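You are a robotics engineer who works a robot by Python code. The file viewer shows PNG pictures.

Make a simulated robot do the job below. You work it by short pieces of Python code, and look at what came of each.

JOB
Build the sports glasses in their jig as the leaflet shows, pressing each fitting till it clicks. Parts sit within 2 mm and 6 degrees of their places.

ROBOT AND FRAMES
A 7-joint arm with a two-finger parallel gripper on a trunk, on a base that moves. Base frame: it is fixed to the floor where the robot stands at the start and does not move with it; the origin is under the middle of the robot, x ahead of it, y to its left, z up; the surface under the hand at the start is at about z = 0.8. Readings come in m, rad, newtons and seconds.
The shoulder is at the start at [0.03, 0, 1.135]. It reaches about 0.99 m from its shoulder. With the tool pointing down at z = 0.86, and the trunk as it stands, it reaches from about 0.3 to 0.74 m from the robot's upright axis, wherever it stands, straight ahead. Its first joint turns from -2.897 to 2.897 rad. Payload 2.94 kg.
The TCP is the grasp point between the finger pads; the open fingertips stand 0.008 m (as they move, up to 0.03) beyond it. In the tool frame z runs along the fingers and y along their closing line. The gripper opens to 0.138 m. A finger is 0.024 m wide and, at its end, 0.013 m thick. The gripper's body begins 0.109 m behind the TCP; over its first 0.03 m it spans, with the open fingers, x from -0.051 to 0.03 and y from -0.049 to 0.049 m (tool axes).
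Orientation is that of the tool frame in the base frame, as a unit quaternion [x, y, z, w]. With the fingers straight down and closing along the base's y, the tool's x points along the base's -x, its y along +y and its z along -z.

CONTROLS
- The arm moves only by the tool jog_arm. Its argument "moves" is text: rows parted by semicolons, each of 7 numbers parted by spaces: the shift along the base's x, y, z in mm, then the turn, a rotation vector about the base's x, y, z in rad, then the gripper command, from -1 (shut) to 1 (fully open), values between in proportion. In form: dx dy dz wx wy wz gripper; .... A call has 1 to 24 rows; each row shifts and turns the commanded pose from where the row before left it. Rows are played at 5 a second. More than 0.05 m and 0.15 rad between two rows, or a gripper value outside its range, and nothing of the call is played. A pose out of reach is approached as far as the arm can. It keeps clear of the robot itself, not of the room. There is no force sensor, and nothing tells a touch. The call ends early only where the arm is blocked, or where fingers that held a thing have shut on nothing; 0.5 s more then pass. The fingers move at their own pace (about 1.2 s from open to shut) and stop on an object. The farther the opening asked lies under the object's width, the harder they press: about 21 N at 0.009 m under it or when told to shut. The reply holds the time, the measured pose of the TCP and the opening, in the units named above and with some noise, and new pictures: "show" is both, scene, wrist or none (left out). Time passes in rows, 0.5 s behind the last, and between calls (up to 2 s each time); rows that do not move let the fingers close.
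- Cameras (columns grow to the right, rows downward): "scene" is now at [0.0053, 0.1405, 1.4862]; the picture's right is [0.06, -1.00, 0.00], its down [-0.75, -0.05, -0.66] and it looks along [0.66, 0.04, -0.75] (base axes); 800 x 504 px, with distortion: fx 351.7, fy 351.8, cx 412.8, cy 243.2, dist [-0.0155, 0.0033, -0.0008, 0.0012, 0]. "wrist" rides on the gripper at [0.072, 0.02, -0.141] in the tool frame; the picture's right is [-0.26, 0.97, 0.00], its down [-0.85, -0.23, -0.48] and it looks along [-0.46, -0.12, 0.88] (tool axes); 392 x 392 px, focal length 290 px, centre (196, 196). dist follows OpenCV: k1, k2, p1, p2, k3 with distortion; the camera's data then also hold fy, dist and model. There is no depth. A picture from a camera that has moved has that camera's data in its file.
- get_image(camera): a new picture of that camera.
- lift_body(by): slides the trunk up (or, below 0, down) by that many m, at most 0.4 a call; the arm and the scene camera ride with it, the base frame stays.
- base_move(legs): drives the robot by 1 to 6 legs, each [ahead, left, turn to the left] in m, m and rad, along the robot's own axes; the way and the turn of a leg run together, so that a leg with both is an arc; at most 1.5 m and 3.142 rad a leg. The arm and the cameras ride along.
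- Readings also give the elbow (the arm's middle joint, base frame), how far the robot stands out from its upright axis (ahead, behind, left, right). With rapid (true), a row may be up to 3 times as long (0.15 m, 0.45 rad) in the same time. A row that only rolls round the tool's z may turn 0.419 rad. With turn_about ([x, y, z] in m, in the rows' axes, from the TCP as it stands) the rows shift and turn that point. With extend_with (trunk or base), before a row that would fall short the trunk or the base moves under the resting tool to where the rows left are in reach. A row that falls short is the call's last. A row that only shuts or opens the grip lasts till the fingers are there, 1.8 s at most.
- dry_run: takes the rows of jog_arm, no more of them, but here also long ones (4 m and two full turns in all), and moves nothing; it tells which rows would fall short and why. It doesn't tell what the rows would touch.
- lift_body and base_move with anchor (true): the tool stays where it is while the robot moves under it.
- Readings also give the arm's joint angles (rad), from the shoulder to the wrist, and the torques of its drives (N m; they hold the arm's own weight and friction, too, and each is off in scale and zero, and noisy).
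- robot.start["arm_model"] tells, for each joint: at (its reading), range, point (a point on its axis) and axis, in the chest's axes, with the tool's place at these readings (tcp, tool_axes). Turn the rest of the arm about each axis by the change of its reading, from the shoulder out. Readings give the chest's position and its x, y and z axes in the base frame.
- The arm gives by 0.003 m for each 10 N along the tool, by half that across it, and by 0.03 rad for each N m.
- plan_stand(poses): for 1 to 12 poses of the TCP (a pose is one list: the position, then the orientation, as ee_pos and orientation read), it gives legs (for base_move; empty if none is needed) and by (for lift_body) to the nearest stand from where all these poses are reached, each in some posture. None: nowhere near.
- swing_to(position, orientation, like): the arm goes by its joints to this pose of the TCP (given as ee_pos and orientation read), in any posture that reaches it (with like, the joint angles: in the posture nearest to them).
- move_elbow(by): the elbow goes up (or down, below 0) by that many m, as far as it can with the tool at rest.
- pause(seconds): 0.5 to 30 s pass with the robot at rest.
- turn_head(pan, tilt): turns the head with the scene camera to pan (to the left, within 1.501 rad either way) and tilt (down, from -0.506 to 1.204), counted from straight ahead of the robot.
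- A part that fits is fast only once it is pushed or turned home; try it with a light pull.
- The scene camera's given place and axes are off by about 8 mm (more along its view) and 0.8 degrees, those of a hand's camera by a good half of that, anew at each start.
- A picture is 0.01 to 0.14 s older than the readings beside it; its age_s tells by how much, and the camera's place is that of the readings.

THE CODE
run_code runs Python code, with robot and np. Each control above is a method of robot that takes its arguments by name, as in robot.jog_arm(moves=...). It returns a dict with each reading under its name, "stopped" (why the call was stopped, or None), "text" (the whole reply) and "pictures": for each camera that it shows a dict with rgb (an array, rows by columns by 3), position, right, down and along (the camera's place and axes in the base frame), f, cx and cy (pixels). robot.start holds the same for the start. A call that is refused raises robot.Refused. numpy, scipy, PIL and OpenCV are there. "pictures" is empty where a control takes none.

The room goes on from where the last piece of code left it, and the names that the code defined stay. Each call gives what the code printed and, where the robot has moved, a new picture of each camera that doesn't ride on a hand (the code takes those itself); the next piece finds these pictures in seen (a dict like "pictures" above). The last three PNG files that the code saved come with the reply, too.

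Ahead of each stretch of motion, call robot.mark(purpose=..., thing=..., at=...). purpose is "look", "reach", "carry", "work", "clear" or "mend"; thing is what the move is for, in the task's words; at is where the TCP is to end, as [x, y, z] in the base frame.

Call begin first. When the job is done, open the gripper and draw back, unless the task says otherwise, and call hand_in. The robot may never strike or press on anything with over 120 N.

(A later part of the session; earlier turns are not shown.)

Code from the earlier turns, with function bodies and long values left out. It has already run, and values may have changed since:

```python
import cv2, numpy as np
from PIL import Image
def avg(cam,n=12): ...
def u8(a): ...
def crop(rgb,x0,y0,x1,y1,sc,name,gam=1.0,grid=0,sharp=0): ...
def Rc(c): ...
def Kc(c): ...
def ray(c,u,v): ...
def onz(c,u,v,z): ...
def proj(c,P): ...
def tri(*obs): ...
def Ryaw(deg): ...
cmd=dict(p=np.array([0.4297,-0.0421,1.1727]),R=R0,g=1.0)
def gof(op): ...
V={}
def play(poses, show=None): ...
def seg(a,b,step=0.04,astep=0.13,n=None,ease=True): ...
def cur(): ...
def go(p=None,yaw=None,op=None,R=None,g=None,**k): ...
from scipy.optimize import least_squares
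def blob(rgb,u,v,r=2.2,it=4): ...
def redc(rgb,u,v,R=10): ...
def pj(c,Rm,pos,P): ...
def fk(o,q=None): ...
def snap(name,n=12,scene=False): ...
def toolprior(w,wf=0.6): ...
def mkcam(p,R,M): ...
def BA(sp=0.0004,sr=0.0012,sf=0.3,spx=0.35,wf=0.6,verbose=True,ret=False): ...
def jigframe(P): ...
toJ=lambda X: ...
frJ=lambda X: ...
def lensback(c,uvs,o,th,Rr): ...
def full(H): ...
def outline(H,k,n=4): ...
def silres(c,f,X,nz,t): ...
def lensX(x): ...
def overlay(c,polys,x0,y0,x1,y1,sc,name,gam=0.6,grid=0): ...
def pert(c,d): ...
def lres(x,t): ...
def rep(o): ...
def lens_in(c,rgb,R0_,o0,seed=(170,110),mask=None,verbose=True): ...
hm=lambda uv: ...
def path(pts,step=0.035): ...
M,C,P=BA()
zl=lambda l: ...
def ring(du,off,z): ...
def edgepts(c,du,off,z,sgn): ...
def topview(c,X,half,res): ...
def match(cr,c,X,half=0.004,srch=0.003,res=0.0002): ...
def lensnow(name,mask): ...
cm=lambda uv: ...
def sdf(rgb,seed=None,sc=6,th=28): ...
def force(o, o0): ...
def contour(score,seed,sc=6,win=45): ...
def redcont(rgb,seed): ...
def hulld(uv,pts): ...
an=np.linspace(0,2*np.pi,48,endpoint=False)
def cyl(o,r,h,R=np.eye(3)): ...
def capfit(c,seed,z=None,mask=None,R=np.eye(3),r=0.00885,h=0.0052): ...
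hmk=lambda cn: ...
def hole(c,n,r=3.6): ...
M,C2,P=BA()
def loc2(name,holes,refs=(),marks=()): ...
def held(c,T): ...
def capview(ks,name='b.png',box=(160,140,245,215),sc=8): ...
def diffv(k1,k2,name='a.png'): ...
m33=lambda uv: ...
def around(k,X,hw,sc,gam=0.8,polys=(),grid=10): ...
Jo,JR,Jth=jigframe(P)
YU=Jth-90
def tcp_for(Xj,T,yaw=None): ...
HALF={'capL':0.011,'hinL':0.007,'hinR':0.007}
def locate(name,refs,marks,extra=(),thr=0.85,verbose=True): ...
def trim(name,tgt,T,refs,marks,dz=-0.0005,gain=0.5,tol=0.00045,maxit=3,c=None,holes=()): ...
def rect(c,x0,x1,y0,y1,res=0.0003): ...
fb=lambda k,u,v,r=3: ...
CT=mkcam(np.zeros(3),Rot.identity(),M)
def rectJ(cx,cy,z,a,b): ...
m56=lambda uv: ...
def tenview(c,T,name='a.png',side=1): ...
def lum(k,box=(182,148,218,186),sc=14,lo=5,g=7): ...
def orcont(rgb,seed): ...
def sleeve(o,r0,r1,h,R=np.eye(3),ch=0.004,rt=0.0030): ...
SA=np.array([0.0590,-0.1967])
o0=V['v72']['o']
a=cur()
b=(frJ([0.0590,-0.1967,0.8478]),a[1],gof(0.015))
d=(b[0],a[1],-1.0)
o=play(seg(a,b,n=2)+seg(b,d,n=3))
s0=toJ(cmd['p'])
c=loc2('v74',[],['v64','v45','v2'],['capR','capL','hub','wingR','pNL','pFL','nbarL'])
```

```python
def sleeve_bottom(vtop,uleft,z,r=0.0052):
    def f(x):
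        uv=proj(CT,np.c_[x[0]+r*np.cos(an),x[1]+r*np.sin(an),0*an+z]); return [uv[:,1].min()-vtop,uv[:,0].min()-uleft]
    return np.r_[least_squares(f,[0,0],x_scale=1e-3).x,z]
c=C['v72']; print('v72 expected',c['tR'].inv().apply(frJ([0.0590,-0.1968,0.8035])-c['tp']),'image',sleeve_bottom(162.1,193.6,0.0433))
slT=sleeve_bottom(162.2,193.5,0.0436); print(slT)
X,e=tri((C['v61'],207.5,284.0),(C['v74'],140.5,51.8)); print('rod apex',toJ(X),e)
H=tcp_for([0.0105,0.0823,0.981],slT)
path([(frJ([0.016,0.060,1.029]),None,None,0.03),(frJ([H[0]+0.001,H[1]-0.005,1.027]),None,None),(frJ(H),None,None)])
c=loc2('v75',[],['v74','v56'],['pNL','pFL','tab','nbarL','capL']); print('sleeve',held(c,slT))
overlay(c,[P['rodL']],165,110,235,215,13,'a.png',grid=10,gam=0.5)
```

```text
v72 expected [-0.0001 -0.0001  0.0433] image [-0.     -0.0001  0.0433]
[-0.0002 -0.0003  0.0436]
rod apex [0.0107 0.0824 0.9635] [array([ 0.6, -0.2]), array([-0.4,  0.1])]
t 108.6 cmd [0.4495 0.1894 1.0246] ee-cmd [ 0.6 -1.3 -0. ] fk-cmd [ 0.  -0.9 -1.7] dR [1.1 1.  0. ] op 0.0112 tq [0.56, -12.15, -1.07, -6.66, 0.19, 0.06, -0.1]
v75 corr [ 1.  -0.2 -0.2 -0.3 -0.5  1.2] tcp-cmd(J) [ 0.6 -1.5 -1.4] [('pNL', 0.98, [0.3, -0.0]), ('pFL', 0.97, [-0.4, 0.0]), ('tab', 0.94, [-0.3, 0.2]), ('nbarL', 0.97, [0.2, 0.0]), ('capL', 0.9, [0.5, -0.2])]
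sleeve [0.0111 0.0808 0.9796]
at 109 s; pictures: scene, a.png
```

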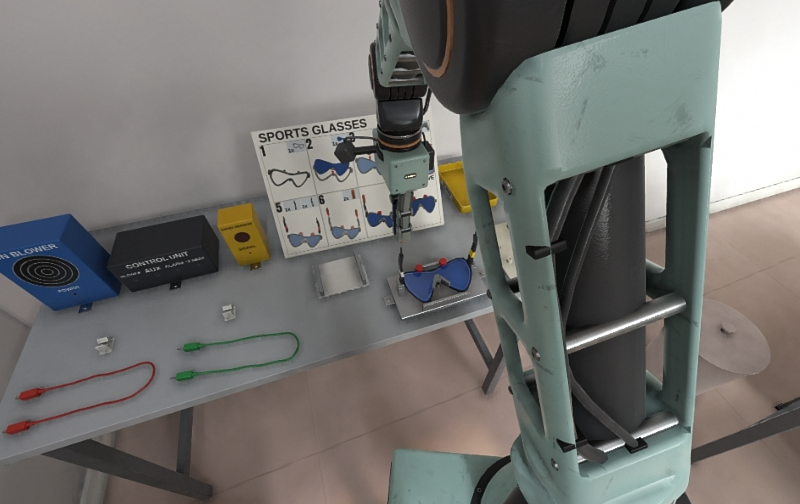

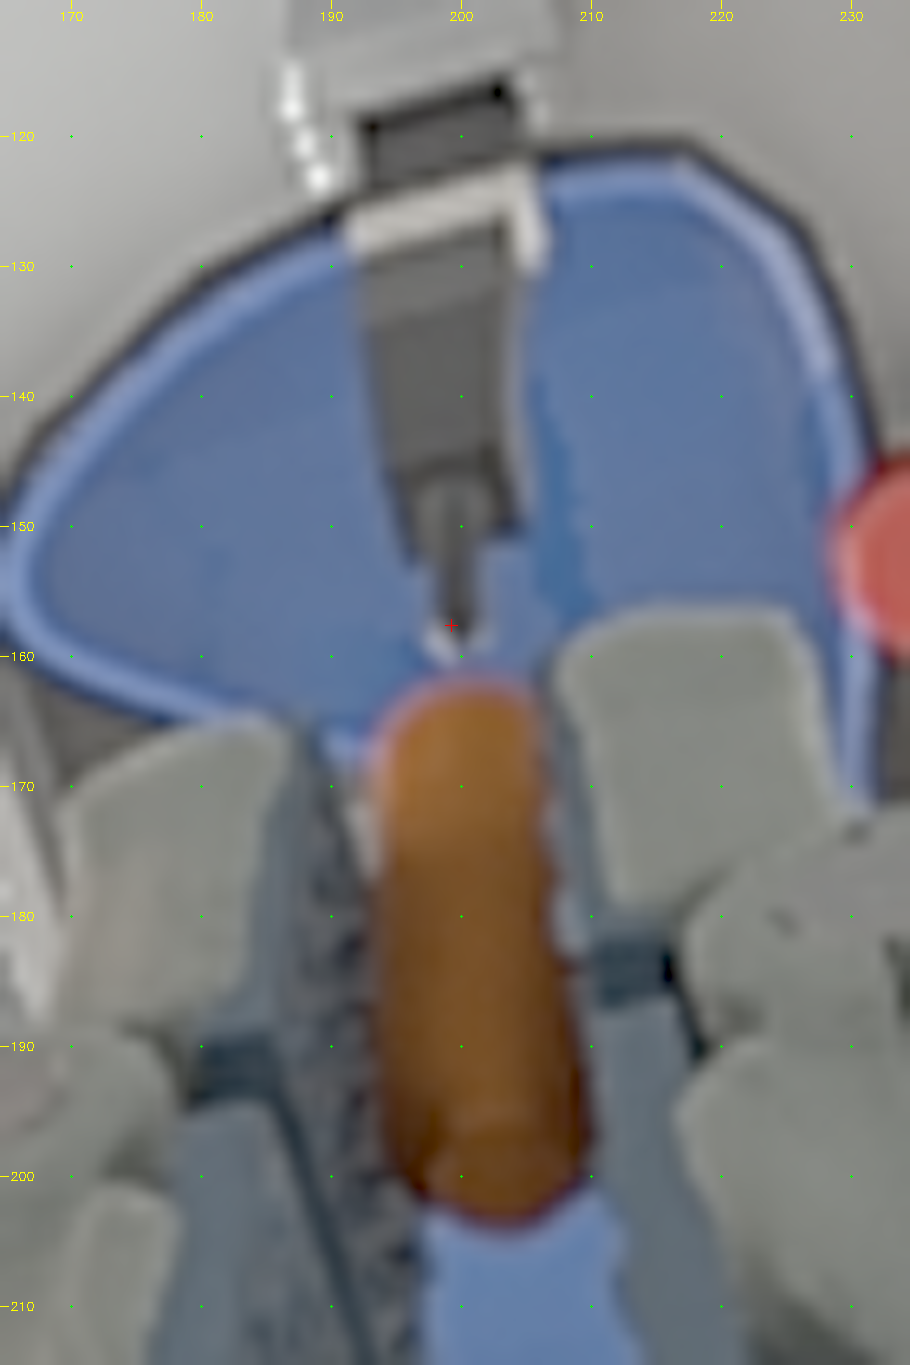

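```python
tgt=np.array([0.0108,0.0823]); P['topL']=frJ([0.0108,0.0835,0.9425]); HALF['topL']=0.005; P['bandL']=frJ([0.0108,0.086,0.882]); HALF['bandL']=0.008
SM=['topL','bandL','pNL','pFL','tab']
H=tcp_for([tgt[0],tgt[1]+0.0003,0.9680],slT)
o=go(frJ(H),step=0.004); o0=o
c=loc2('v76',[],['v75'],SM); print('sleeve',held(c,slT))
c,ok=trim('v77',tgt,slT,['v75'],SM,c=c,dz=-0.0008,maxit=2,tol=0.0006); print(ok)
overlay(c,[frJ([tgt[0],tgt[1],0.9425])],165,110,235,215,10,'a.png',grid=10,gam=0.5)
```

```text
t 109.8 cmd [0.4497 0.1898 1.0116] ee-cmd [ 1.4 -0.7 -0. ] fk-cmd [ 0.6  0.7 -0.4] dR [2.1 0.6 0.8] op 0.0112 tq [0.24, -12.67, -1.34, -5.93, 0.12, -0.1, -0.03]
v76 corr [ 1.1 -0.7 -0.1 -1.  -0.6 -0.1] tcp-cmd(J) [ 1.4 -1.  -0.1] [('topL', 0.99, [0.0, -0.1]), ('bandL', 0.98, [0.0, 0.1]), ('pNL', 0.99, [-0.0, -0.0]), ('pFL', 0.99, [-0.1, 0.1]), ('tab', 0.96, [0.2, 0.2])]
sleeve [0.0122 0.0816 0.9679]
t 110.5 cmd [0.4489 0.1898 1.0108] ee-cmd [ 1.  -1.3  0.1] fk-cmd [-0.   0.6  1. ] dR [2.3 0.  1.2] op 0.0112 tq [-0.19, -13.5, -1.65, -5.61, 0.03, -0.16, -0.03]
v77_0 corr [ 0.9 -0.5  0.  -1.1 -0.4 -0.3] tcp-cmd(J) [ 1.  -0.7  0.8] [('topL', 0.98, [0.1, -0.2]), ('bandL', 0.97, [0.1, 0.1]), ('pNL', 0.99, [-0.1, -0.0]), ('pFL', 0.96, [0.1, 0.3]), ('tab', 0.97, [-0.1, -0.0])]
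  held [0.0111 0.0823 0.968 ] err [ 0.3  -0.01] [ 1.3 -0.1 -1.9]
True
at 111 s; pictures: scene, a.png
```

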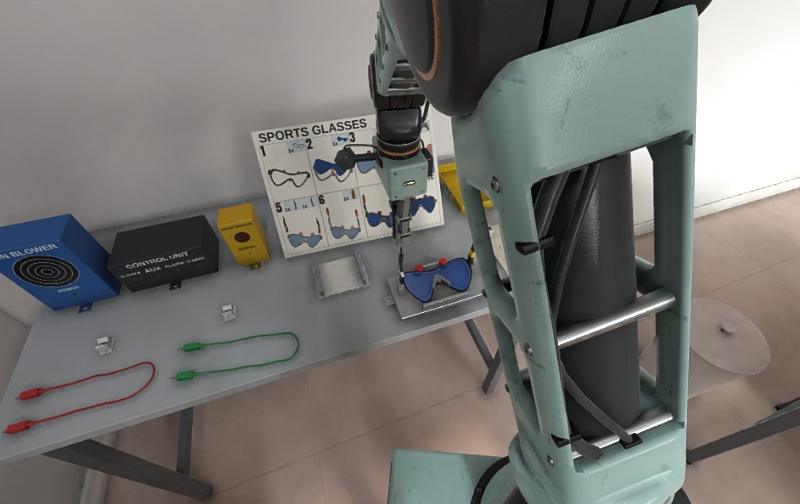

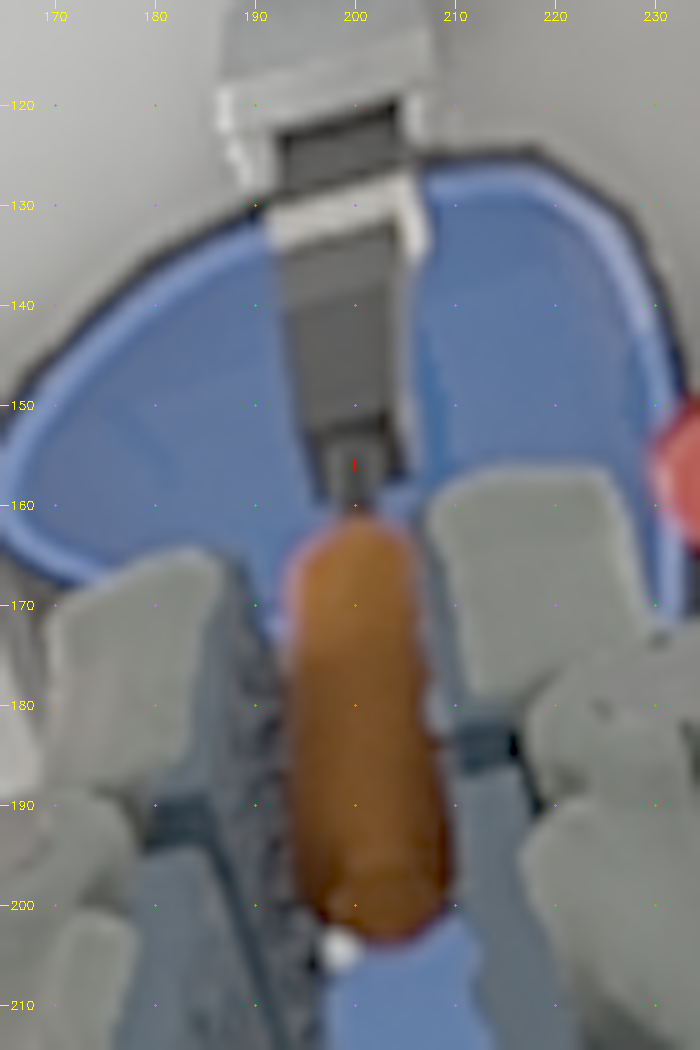

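```python
robot.mark(purpose='work',thing='first orange ear tip',at=list(frJ([0.0108,0.0825,0.986])))
o=go(cmd['p']+JR@[0.0001,-0.0001,-0.0085],n=4)
c=loc2('v78',[],['v75','v76'],SM); print('sleeve',held(c,slT),force(o,o0))
diffv('v77_0','v78','b.png')
```

```text
t 111.6 cmd [0.449  0.1897 1.0023] ee-cmd [0.9 0.8 0.4] fk-cmd [ 0.1  1.5 -0.4] dR [ 1.  -0.   0.9] op 0.0112 tq [0.3, -13.55, -1.6, -5.97, 0.19, -0.08, -0.09]
v78 corr [ 0.7 -0.6  0.1  0.  -0.4 -0. ] tcp-cmd(J) [ 1.   0.1 -0. ] [('bandL', 0.98, [0.1, 0.7]), ('pNL', 1.0, [0.1, -0.0]), ('pFL', 0.97, [-0.1, -0.1]), ('tab', 0.98, [0.1, -0.1])]
sleeve [0.0113 0.083  0.9587] [ 0.9  0.2 -2.1]
at 112 s; pictures: scene, b.png
```

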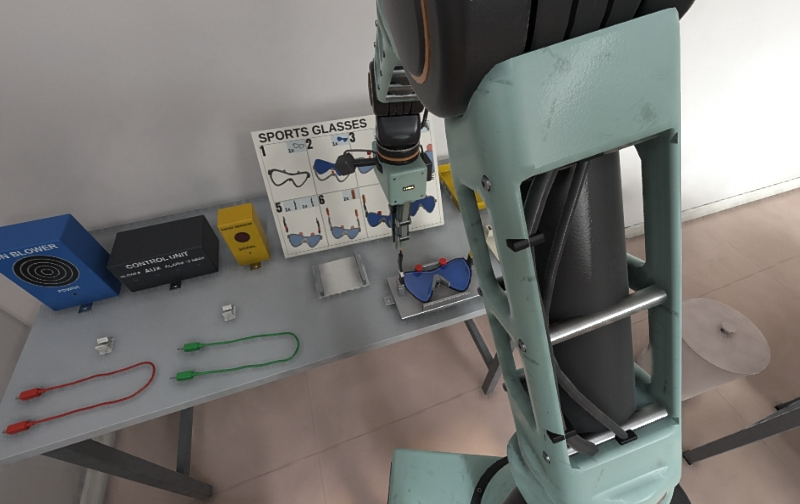

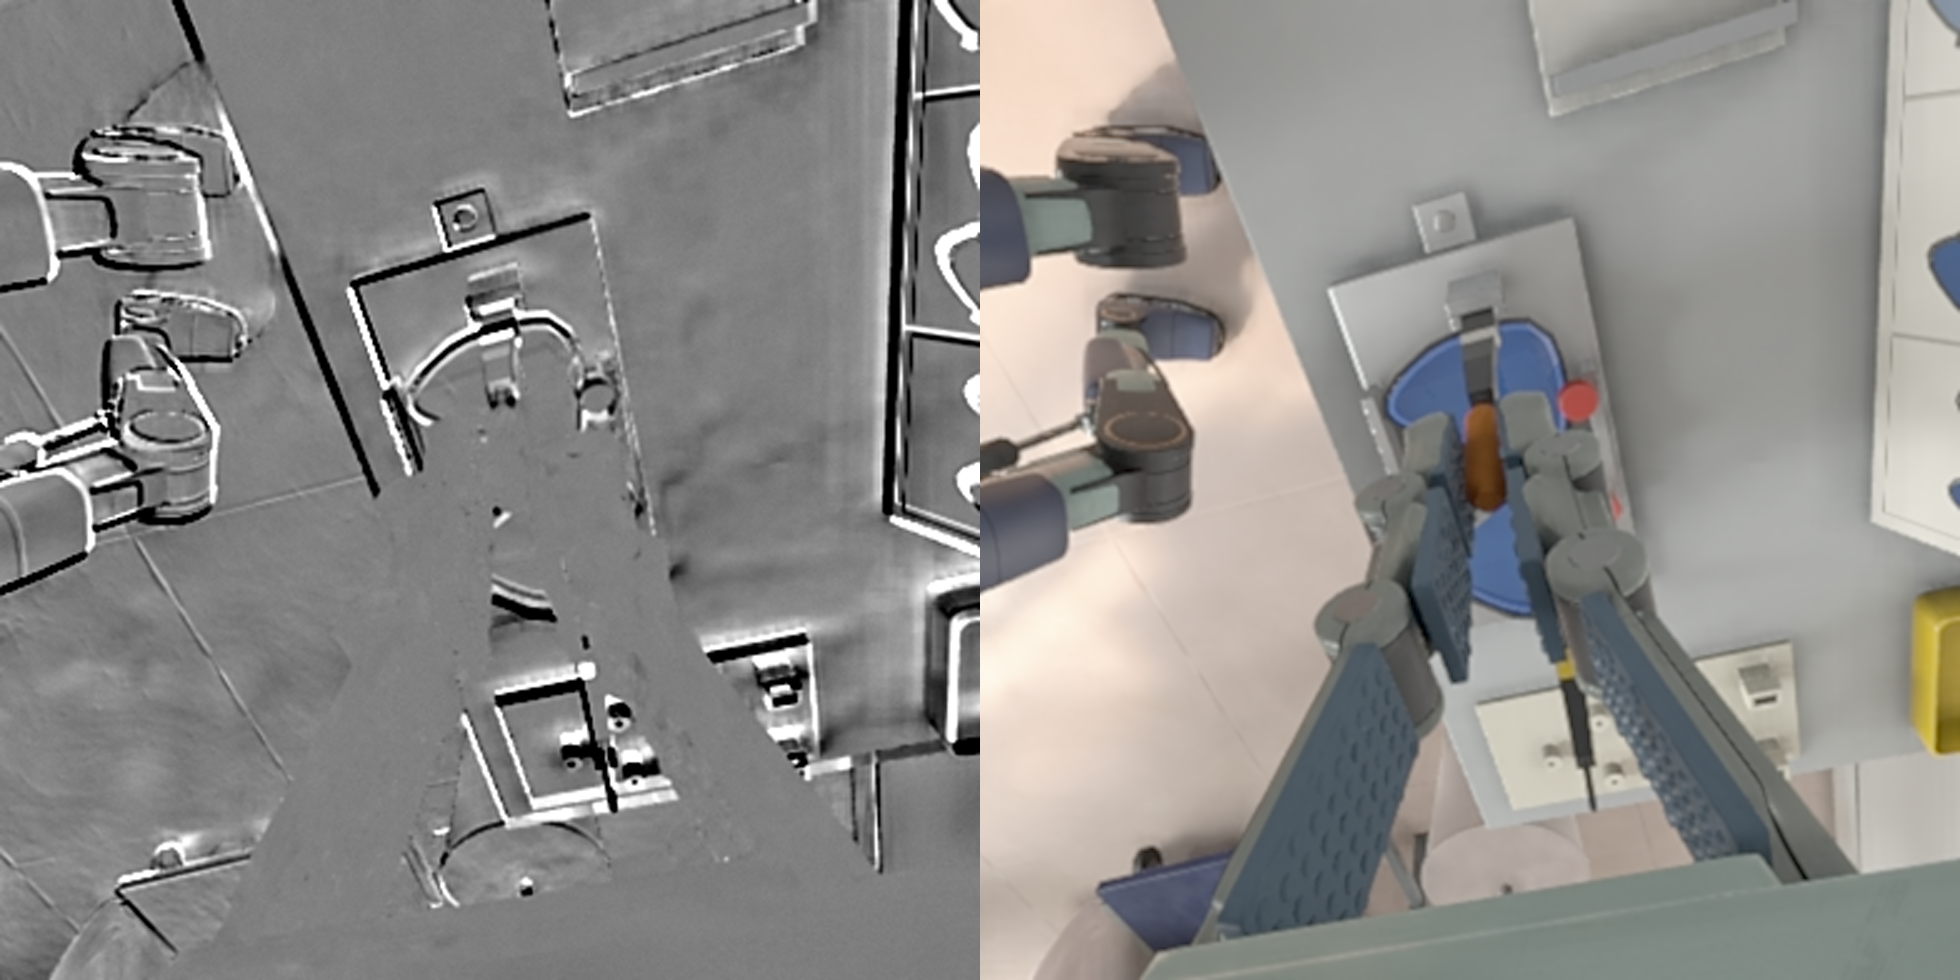

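```python
q=toJ(cmd['p']); print(q)
o=go(frJ([q[0],q[1]-0.0002,0.9865]),n=5)
c=loc2('v79',[],['v78'],['pNL','pFL','tab','nbarL']); print('sleeve',held(c,slT),force(o,o0))
diffv('v78','v79','b.png')
```

```text
[0.0104 0.083  1.0023]
t 113.2 cmd [0.4491 0.1896 0.9865] ee-cmd [-0.2  1.2 -0.7] fk-cmd [ 0.3  1.7 -0.4] dR [ 1.4 -1.4 -0.9] op 0.0112 tq [-0.63, -13.21, -1.13, -5.84, 0.12, 0.0, 0.01]
v79 corr [ 0.4 -0.4  0.4 -0.4 -0.2  0.5] tcp-cmd(J) [ 0.8  0.7 -0.3] [('pNL', 1.0, [-0.0, 0.0]), ('pFL', 0.96, [0.2, -0.2]), ('tab', 0.98, [-0.1, 0.1]), ('nbarL', 0.96, [0.1, 0.2])]
sleeve [0.0111 0.0834 0.9426] [ 0.9 -1.1 -1.3]
at 113 s; pictures: scene, b.png
```

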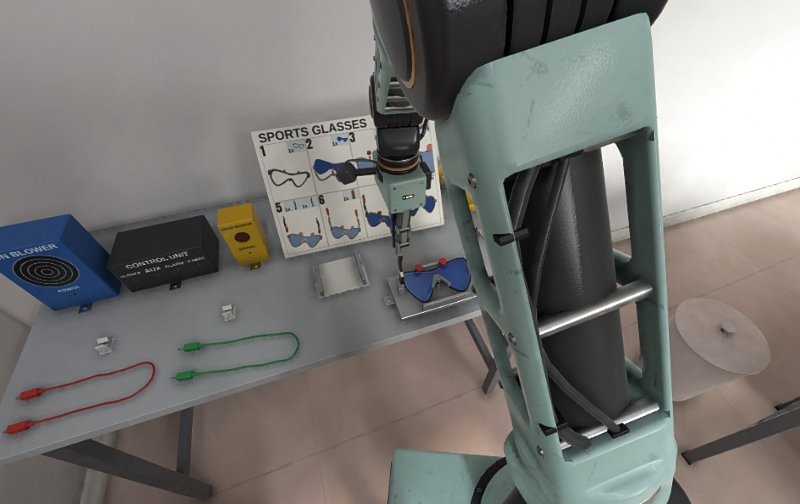

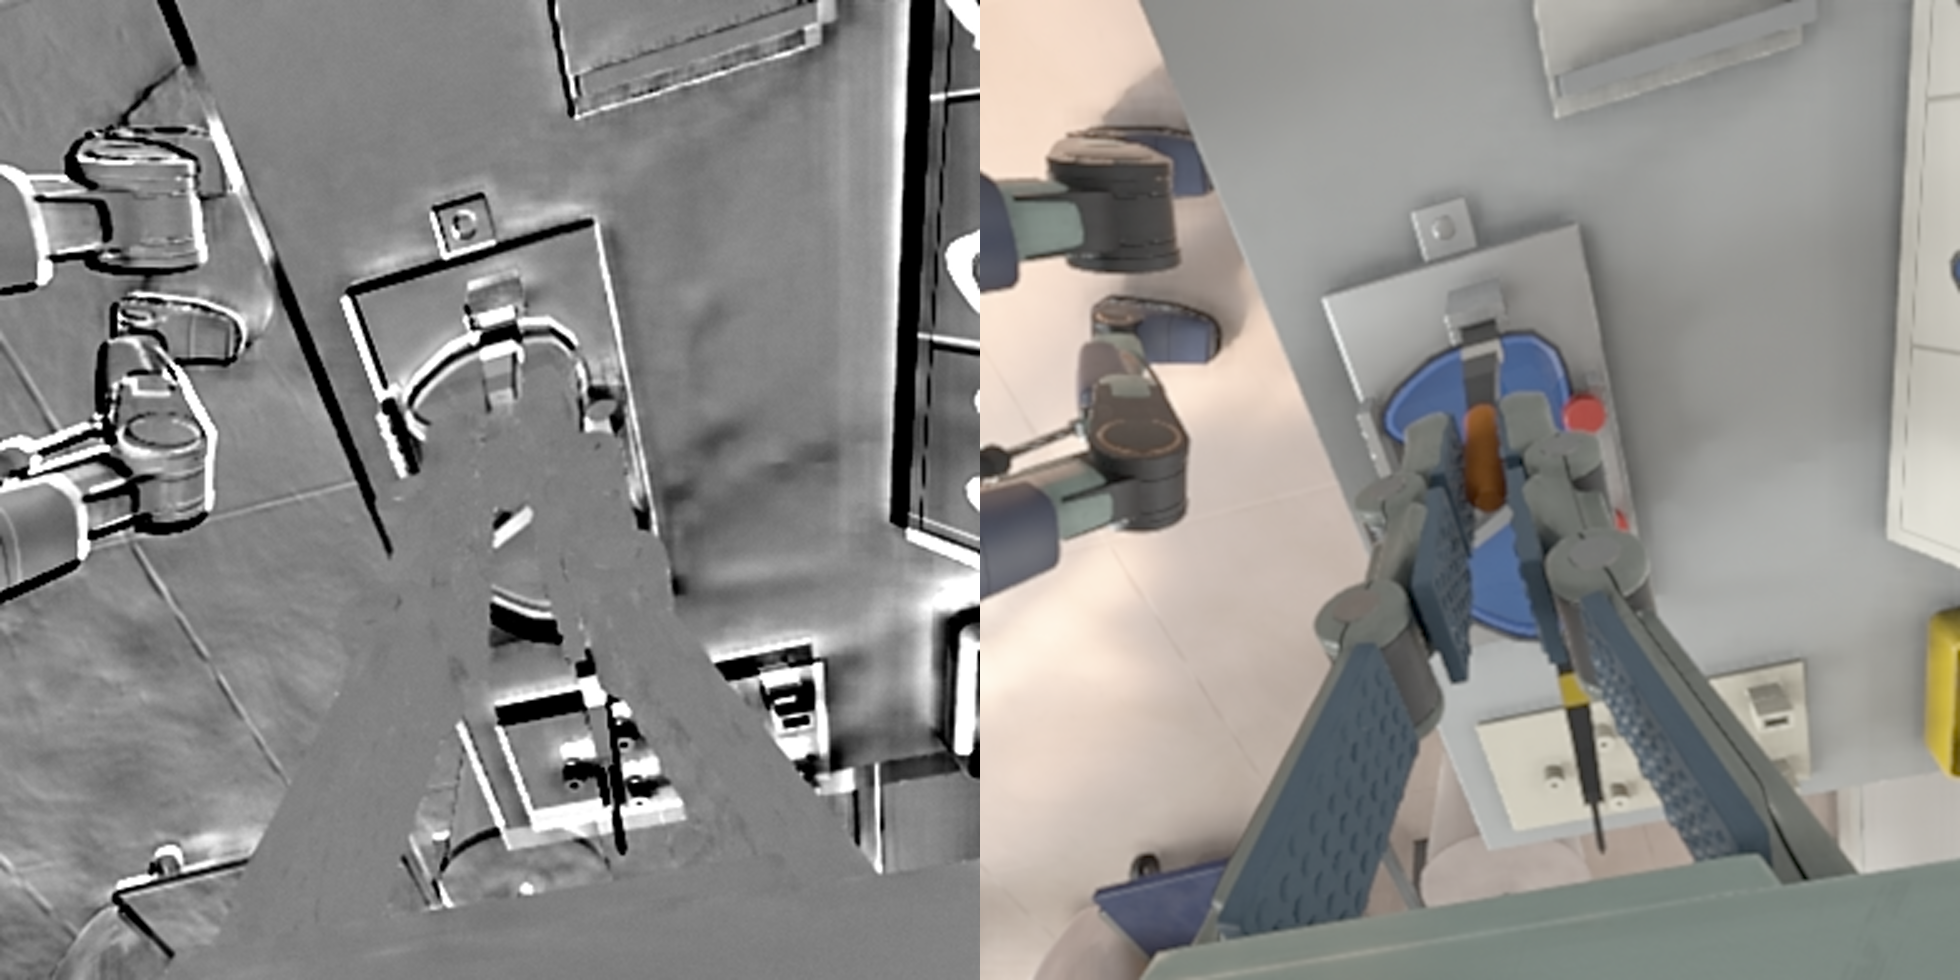

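```python
print(cmd, toJ(cmd['p']))
print({k:v for k,v in o0.items() if k not in('pictures','text')})
```

```text
{'p': array([0.4491, 0.1896, 0.9865]), 'R': Rotation.from_matrix(array([[-0.4009,  0.9161,  0.    ],
                            [ 0.9161,  0.4009,  0.    ],
                            [ 0.    ,  0.    , -1.    ]])), 'g': np.float64(-1.0)} [0.0104 0.0828 0.9865]
{'stopped': None, 'clock': 109.8, 'ee_pos': [0.4511, 0.1891, 1.0116], 'orientation': [0.547, 0.837, 0.001, 0.0], 'opening': 0.0112, 'joint angles': [-0.827, 0.393, -0.497, 1.841, 0.227, 0.963, 1.389], 'joint torques': [0.24, -12.67, -1.34, -5.93, 0.12, -0.1, -0.03], 'elbow': [0.1517, 0.1142, 1.4572], "joints allow a turn about the tool's z of": [2.269, -5.411], 'trunk travel left (down, up)': [-0.355, 0.099], 'robot x, y, heading': [0.0004, 0.0017, -0.0], 'stands out': [0.506, 0.283, 0.285, 0.283], 'chest position': [-0.0001, 0.0008, 1.1348], 'chest axes': [[1.0, 0.0, -0.0001], [0.0, 1.0, 0.0], [0.0001, 0.0, 1.0]], 'head pan, tilt': [0.065, 0.843]}
at 113 s; pictures: none, as the robot has not moved
```

```python
robot.mark(purpose='work',thing='first orange ear tip',at=[float(x) for x in frJ([0.0104,0.0828,0.978])])
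o=go(cmd['p']+[0,0,-0.004],n=3)
print(toJ(np.array(o['ee_pos'])),toJ(cmd['p']),force(o,o0))
c=loc2('v80',[],['v79','v78'],['pNL','pFL','tab','nbarL']); print(held(c,slT))
diffv('v79','v80')
```

```text
t 114.2 cmd [0.4491 0.1896 0.9825] ee-cmd [0.4 0.2 1.3] fk-cmd [0.9 0.9 1.1] dR [ 2.4 -3.9 -0.6] op 0.0112 tq [0.58, -10.78, -0.8, -4.66, 0.19, -0.01, -0.13]
[0.0109 0.0829 0.9838] [0.0104 0.0828 0.9825] [0.1 0.1 4.4]
v80 corr [ 0.3 -0.4  0.1 -0.3 -0.2  0.2] tcp-cmd(J) [0.7 0.  1.2] [('pNL', 1.0, [-0.1, -0.0]), ('pFL', 0.99, [0.0, 0.1]), ('tab', 0.98, [-0.1, 0.0]), ('nbarL', 0.99, [0.2, 0.0])]
[0.0111 0.0826 0.9401]
at 114 s; pictures: scene, a.png
```

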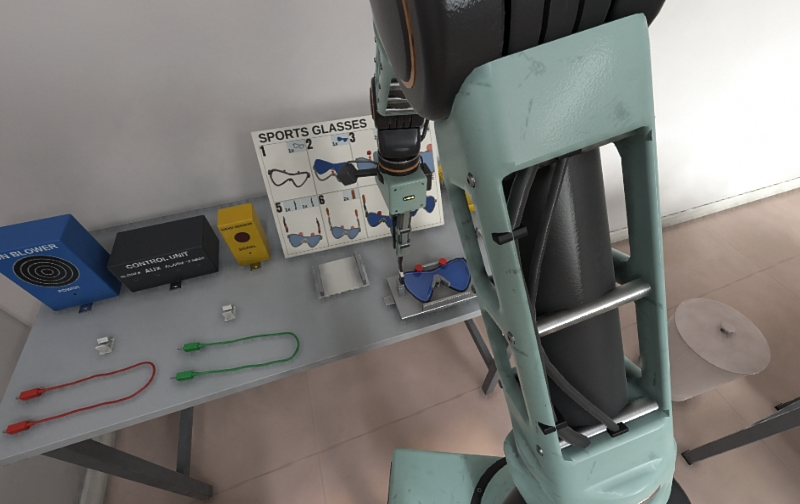

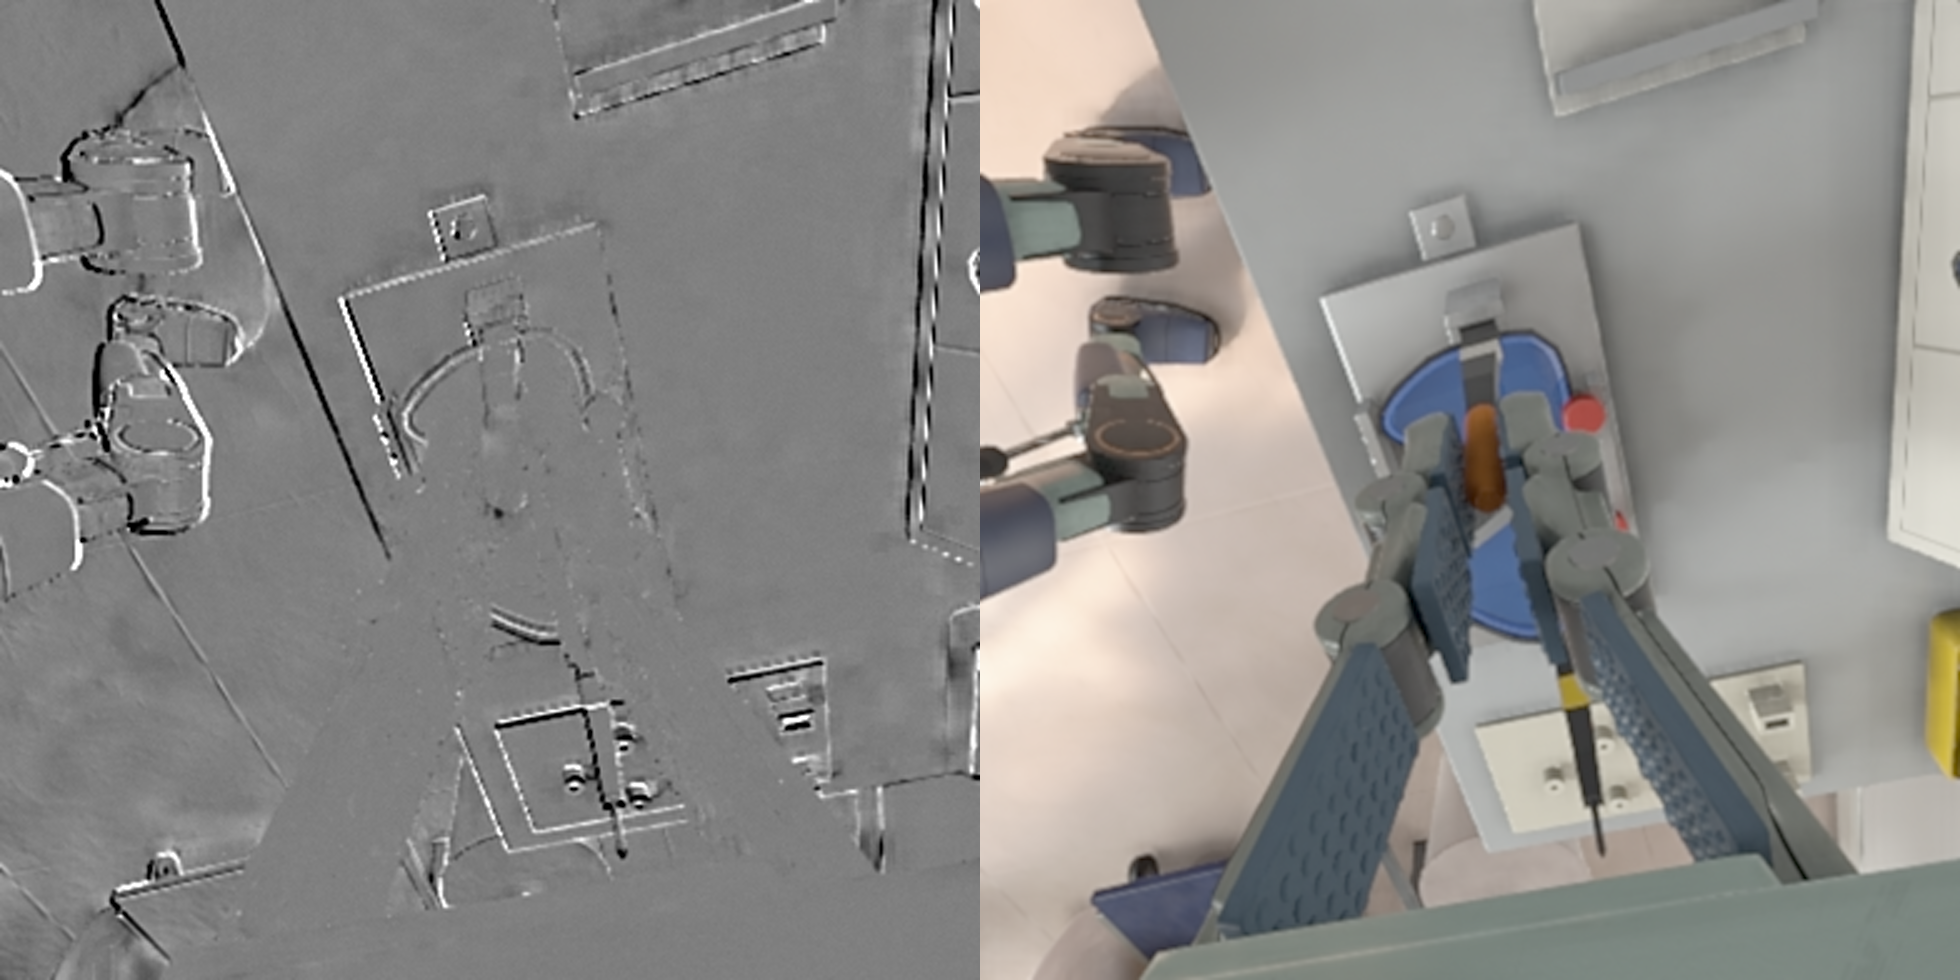

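```python
o=go(cmd['p']+[0,0,-0.0045],n=3)
print(toJ(np.array(o['ee_pos'])),toJ(cmd['p']),force(o,o0))
c=loc2('v81',[],['v79','v78'],['pNL','pFL','tab','nbarL']); print(held(c,slT))
diffv('v80','v81')
```

```text
t 114.9 cmd [0.4491 0.1896 0.978 ] ee-cmd [0.4 0.3 5.7] fk-cmd [0.4 0.6 4.4] dR [ 1.7 -2.5  2.3] op 0.0112 tq [0.58, -8.03, -0.26, -2.82, 0.24, -0.29, -0.06]
[0.011  0.083  0.9837] [0.0104 0.0828 0.978 ] [-0.4  0.  11.2]
v81 corr [ 0.8 -0.2  0.5 -0.2 -0.6 -0.4] tcp-cmd(J) [ 0.9 -0.   5.3] [('pNL', 1.0, [-0.1, -0.1]), ('pFL', 0.98, [0.3, 0.1]), ('tab', 0.99, [0.1, -0.0]), ('nbarL', 0.99, [-0.1, 0.2])]
[0.0113 0.0826 0.9397]
at 115 s; pictures: scene, a.png
```

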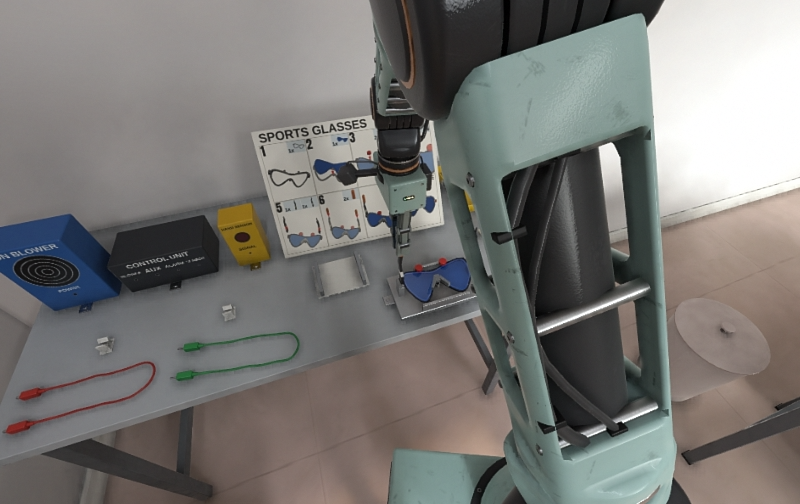

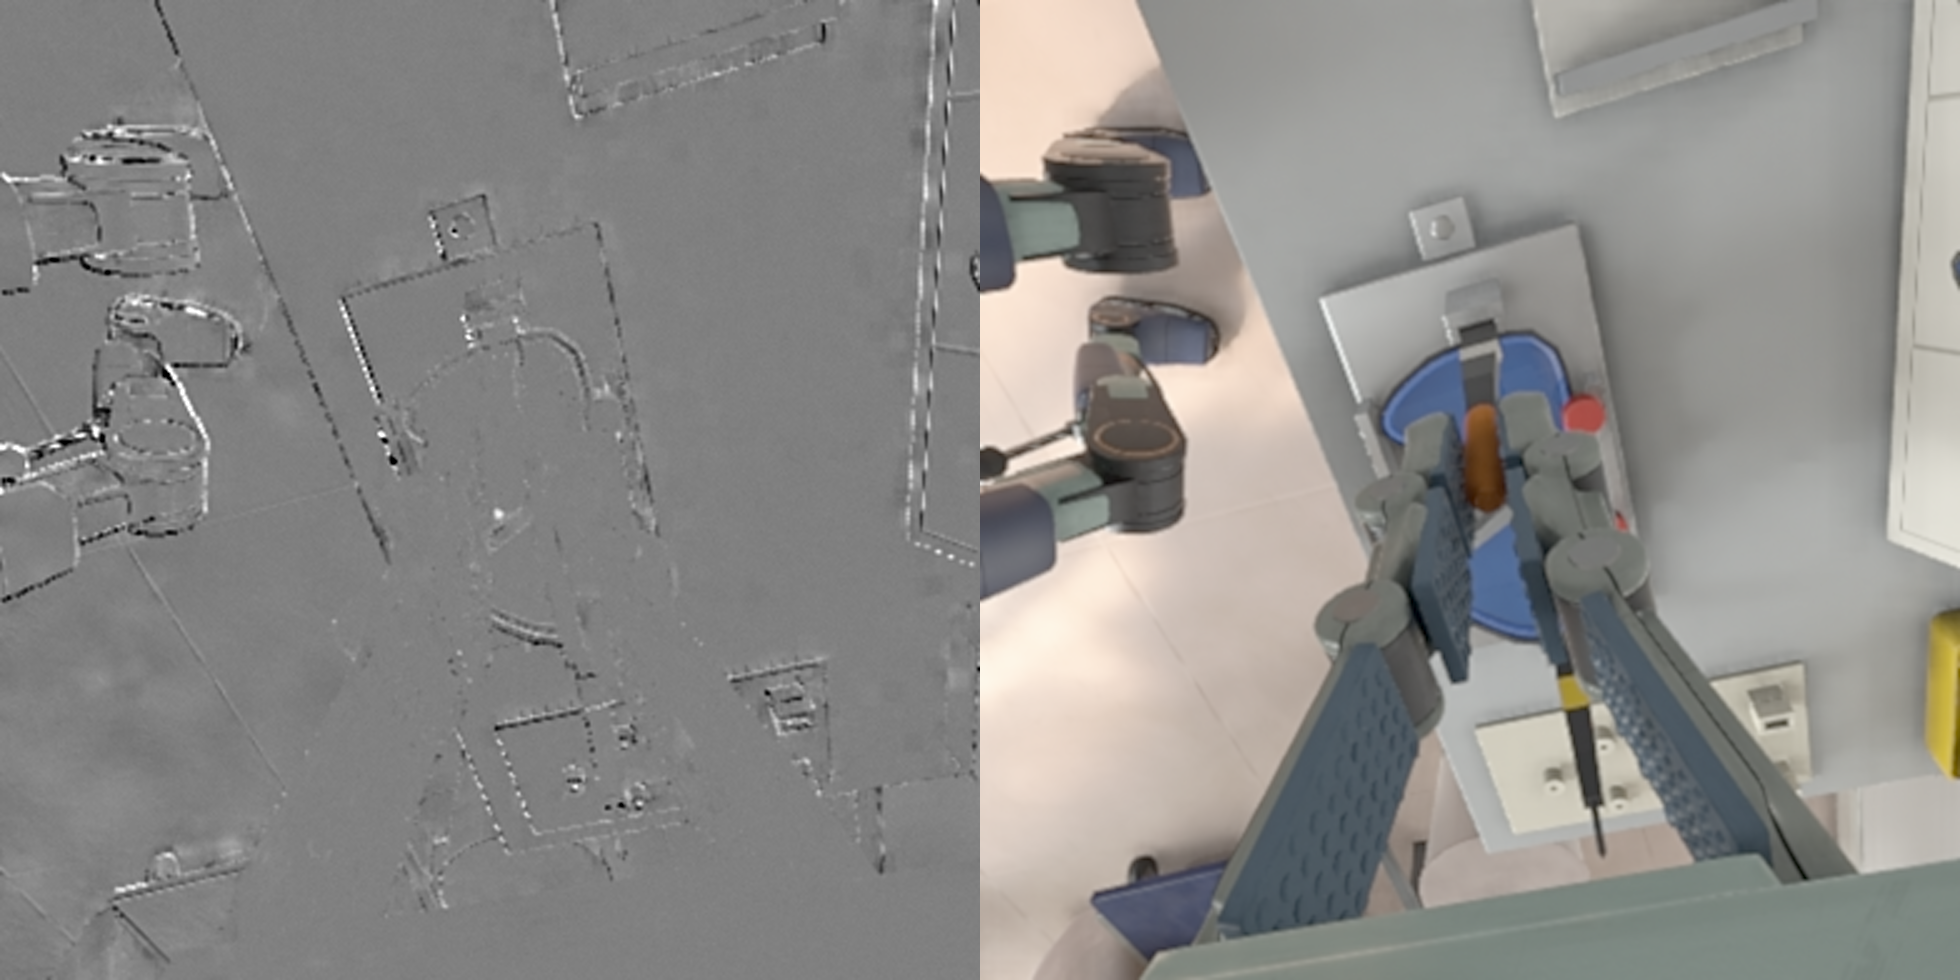

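```python
o=go(cmd['p']+[0,0,-0.003],n=2)
print(toJ(np.array(o['ee_pos'])),toJ(cmd['p']),force(o,o0))
c=loc2('v82',[],['v79','v78'],['pNL','pFL','tab','nbarL']); print(held(c,slT))
diffv('v81','v82')
```

```text
t 115.7 cmd [0.4491 0.1896 0.975 ] ee-cmd [0.5 0.7 7. ] fk-cmd [0.5 1.3 6. ] dR [ 3.8 -2.4  0.6] op 0.0112 tq [0.1, -7.39, -0.68, -2.28, 0.03, -0.38, -0.05]
[0.0112 0.0833 0.982 ] [0.0104 0.0828 0.975 ] [-0.2  0.2 12.6]
v82 corr [ 0.6 -0.5  0.3 -0.4 -0.4  0.1] tcp-cmd(J) [1.2 0.1 6.7] [('pNL', 0.99, [-0.0, 0.1]), ('pFL', 0.98, [0.1, -0.0]), ('tab', 0.99, [0.0, -0.0]), ('nbarL', 0.98, [-0.0, 0.1])]
[0.0116 0.0828 0.9381]
at 116 s; pictures: scene, a.png
```

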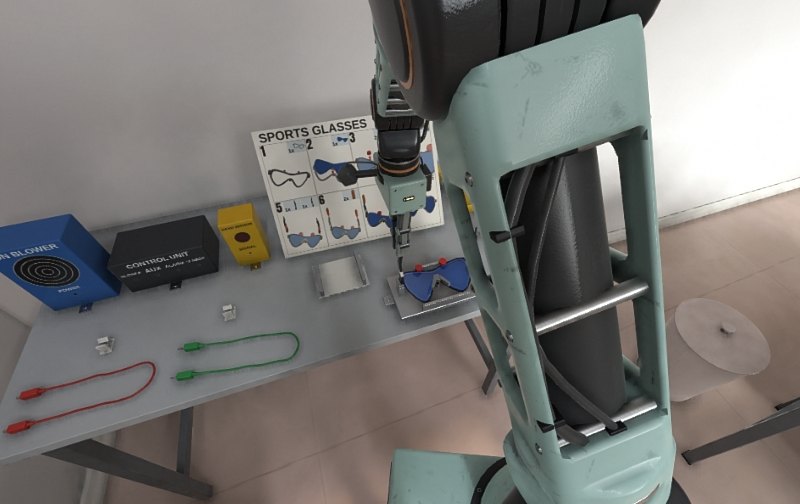

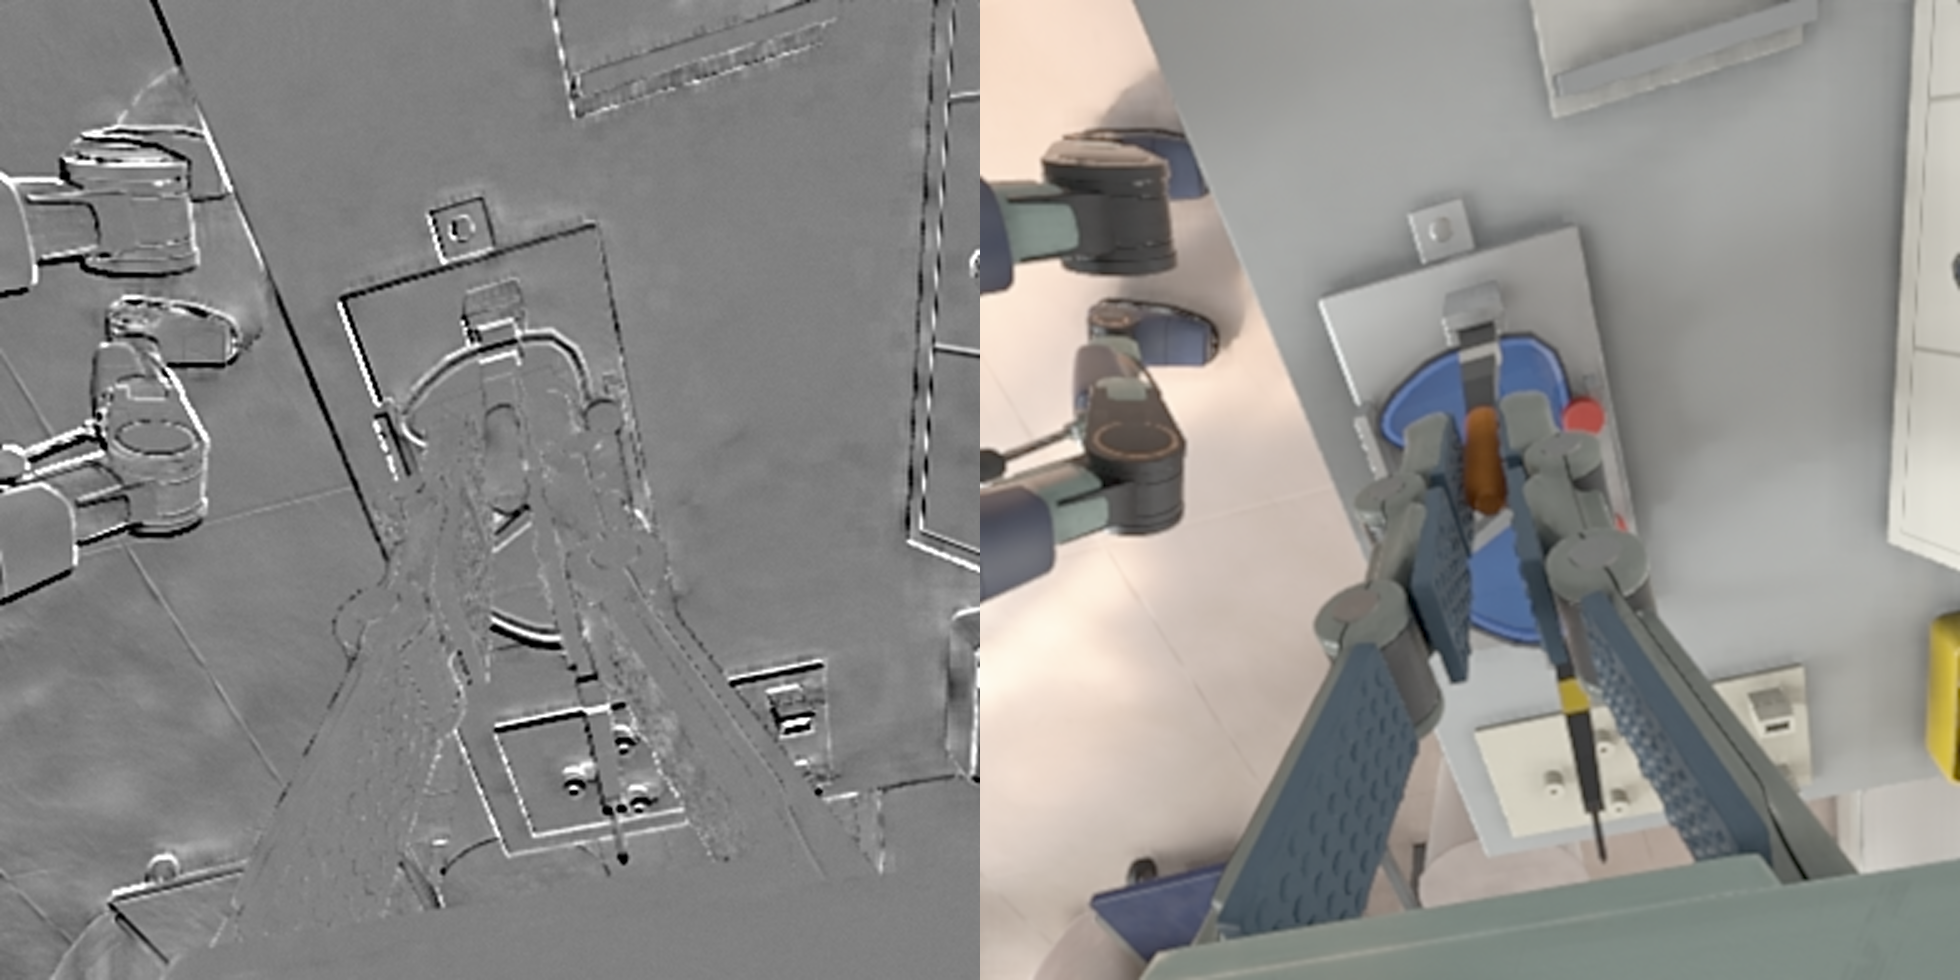

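```python
robot.mark(purpose='work',thing='first orange ear tip (light pull)',at=[float(x) for x in frJ([0.0104,0.0828,0.9848])])
o=go(frJ([0.0104,0.0828,0.9848]),n=4)
print(toJ(np.array(o['ee_pos'])),toJ(cmd['p']),force(o,o0))
c=loc2('v83',[],['v79','v78'],['pNL','pFL','tab','nbarL']); print(held(c,slT))
diffv('v82','v83')
```

```text
t 116.9 cmd [0.449  0.1895 0.9848] ee-cmd [0.5 0.8 0.3] fk-cmd [-1.   2.4  1.3] dR [ 1.  -1.8 -0.2] op 0.0112 tq [-0.35, -13.2, -1.52, -6.23, 0.28, 0.07, -0.03]
[0.0111 0.0834 0.9851] [0.0104 0.0828 0.9848] [ 0.4 -0.6 -1.5]
v83 corr [ 0.9 -1.   0.1 -0.6 -0.6  0. ] tcp-cmd(J) [0.5 0.9 1.1] [('pNL', 1.0, [-0.2, 0.1]), ('pFL', 0.98, [0.1, 0.1]), ('tab', 0.99, [0.0, 0.2]), ('nbarL', 0.98, [0.2, -0.1])]
[0.0108 0.0834 0.9423]
at 117 s; pictures: scene, a.png
```

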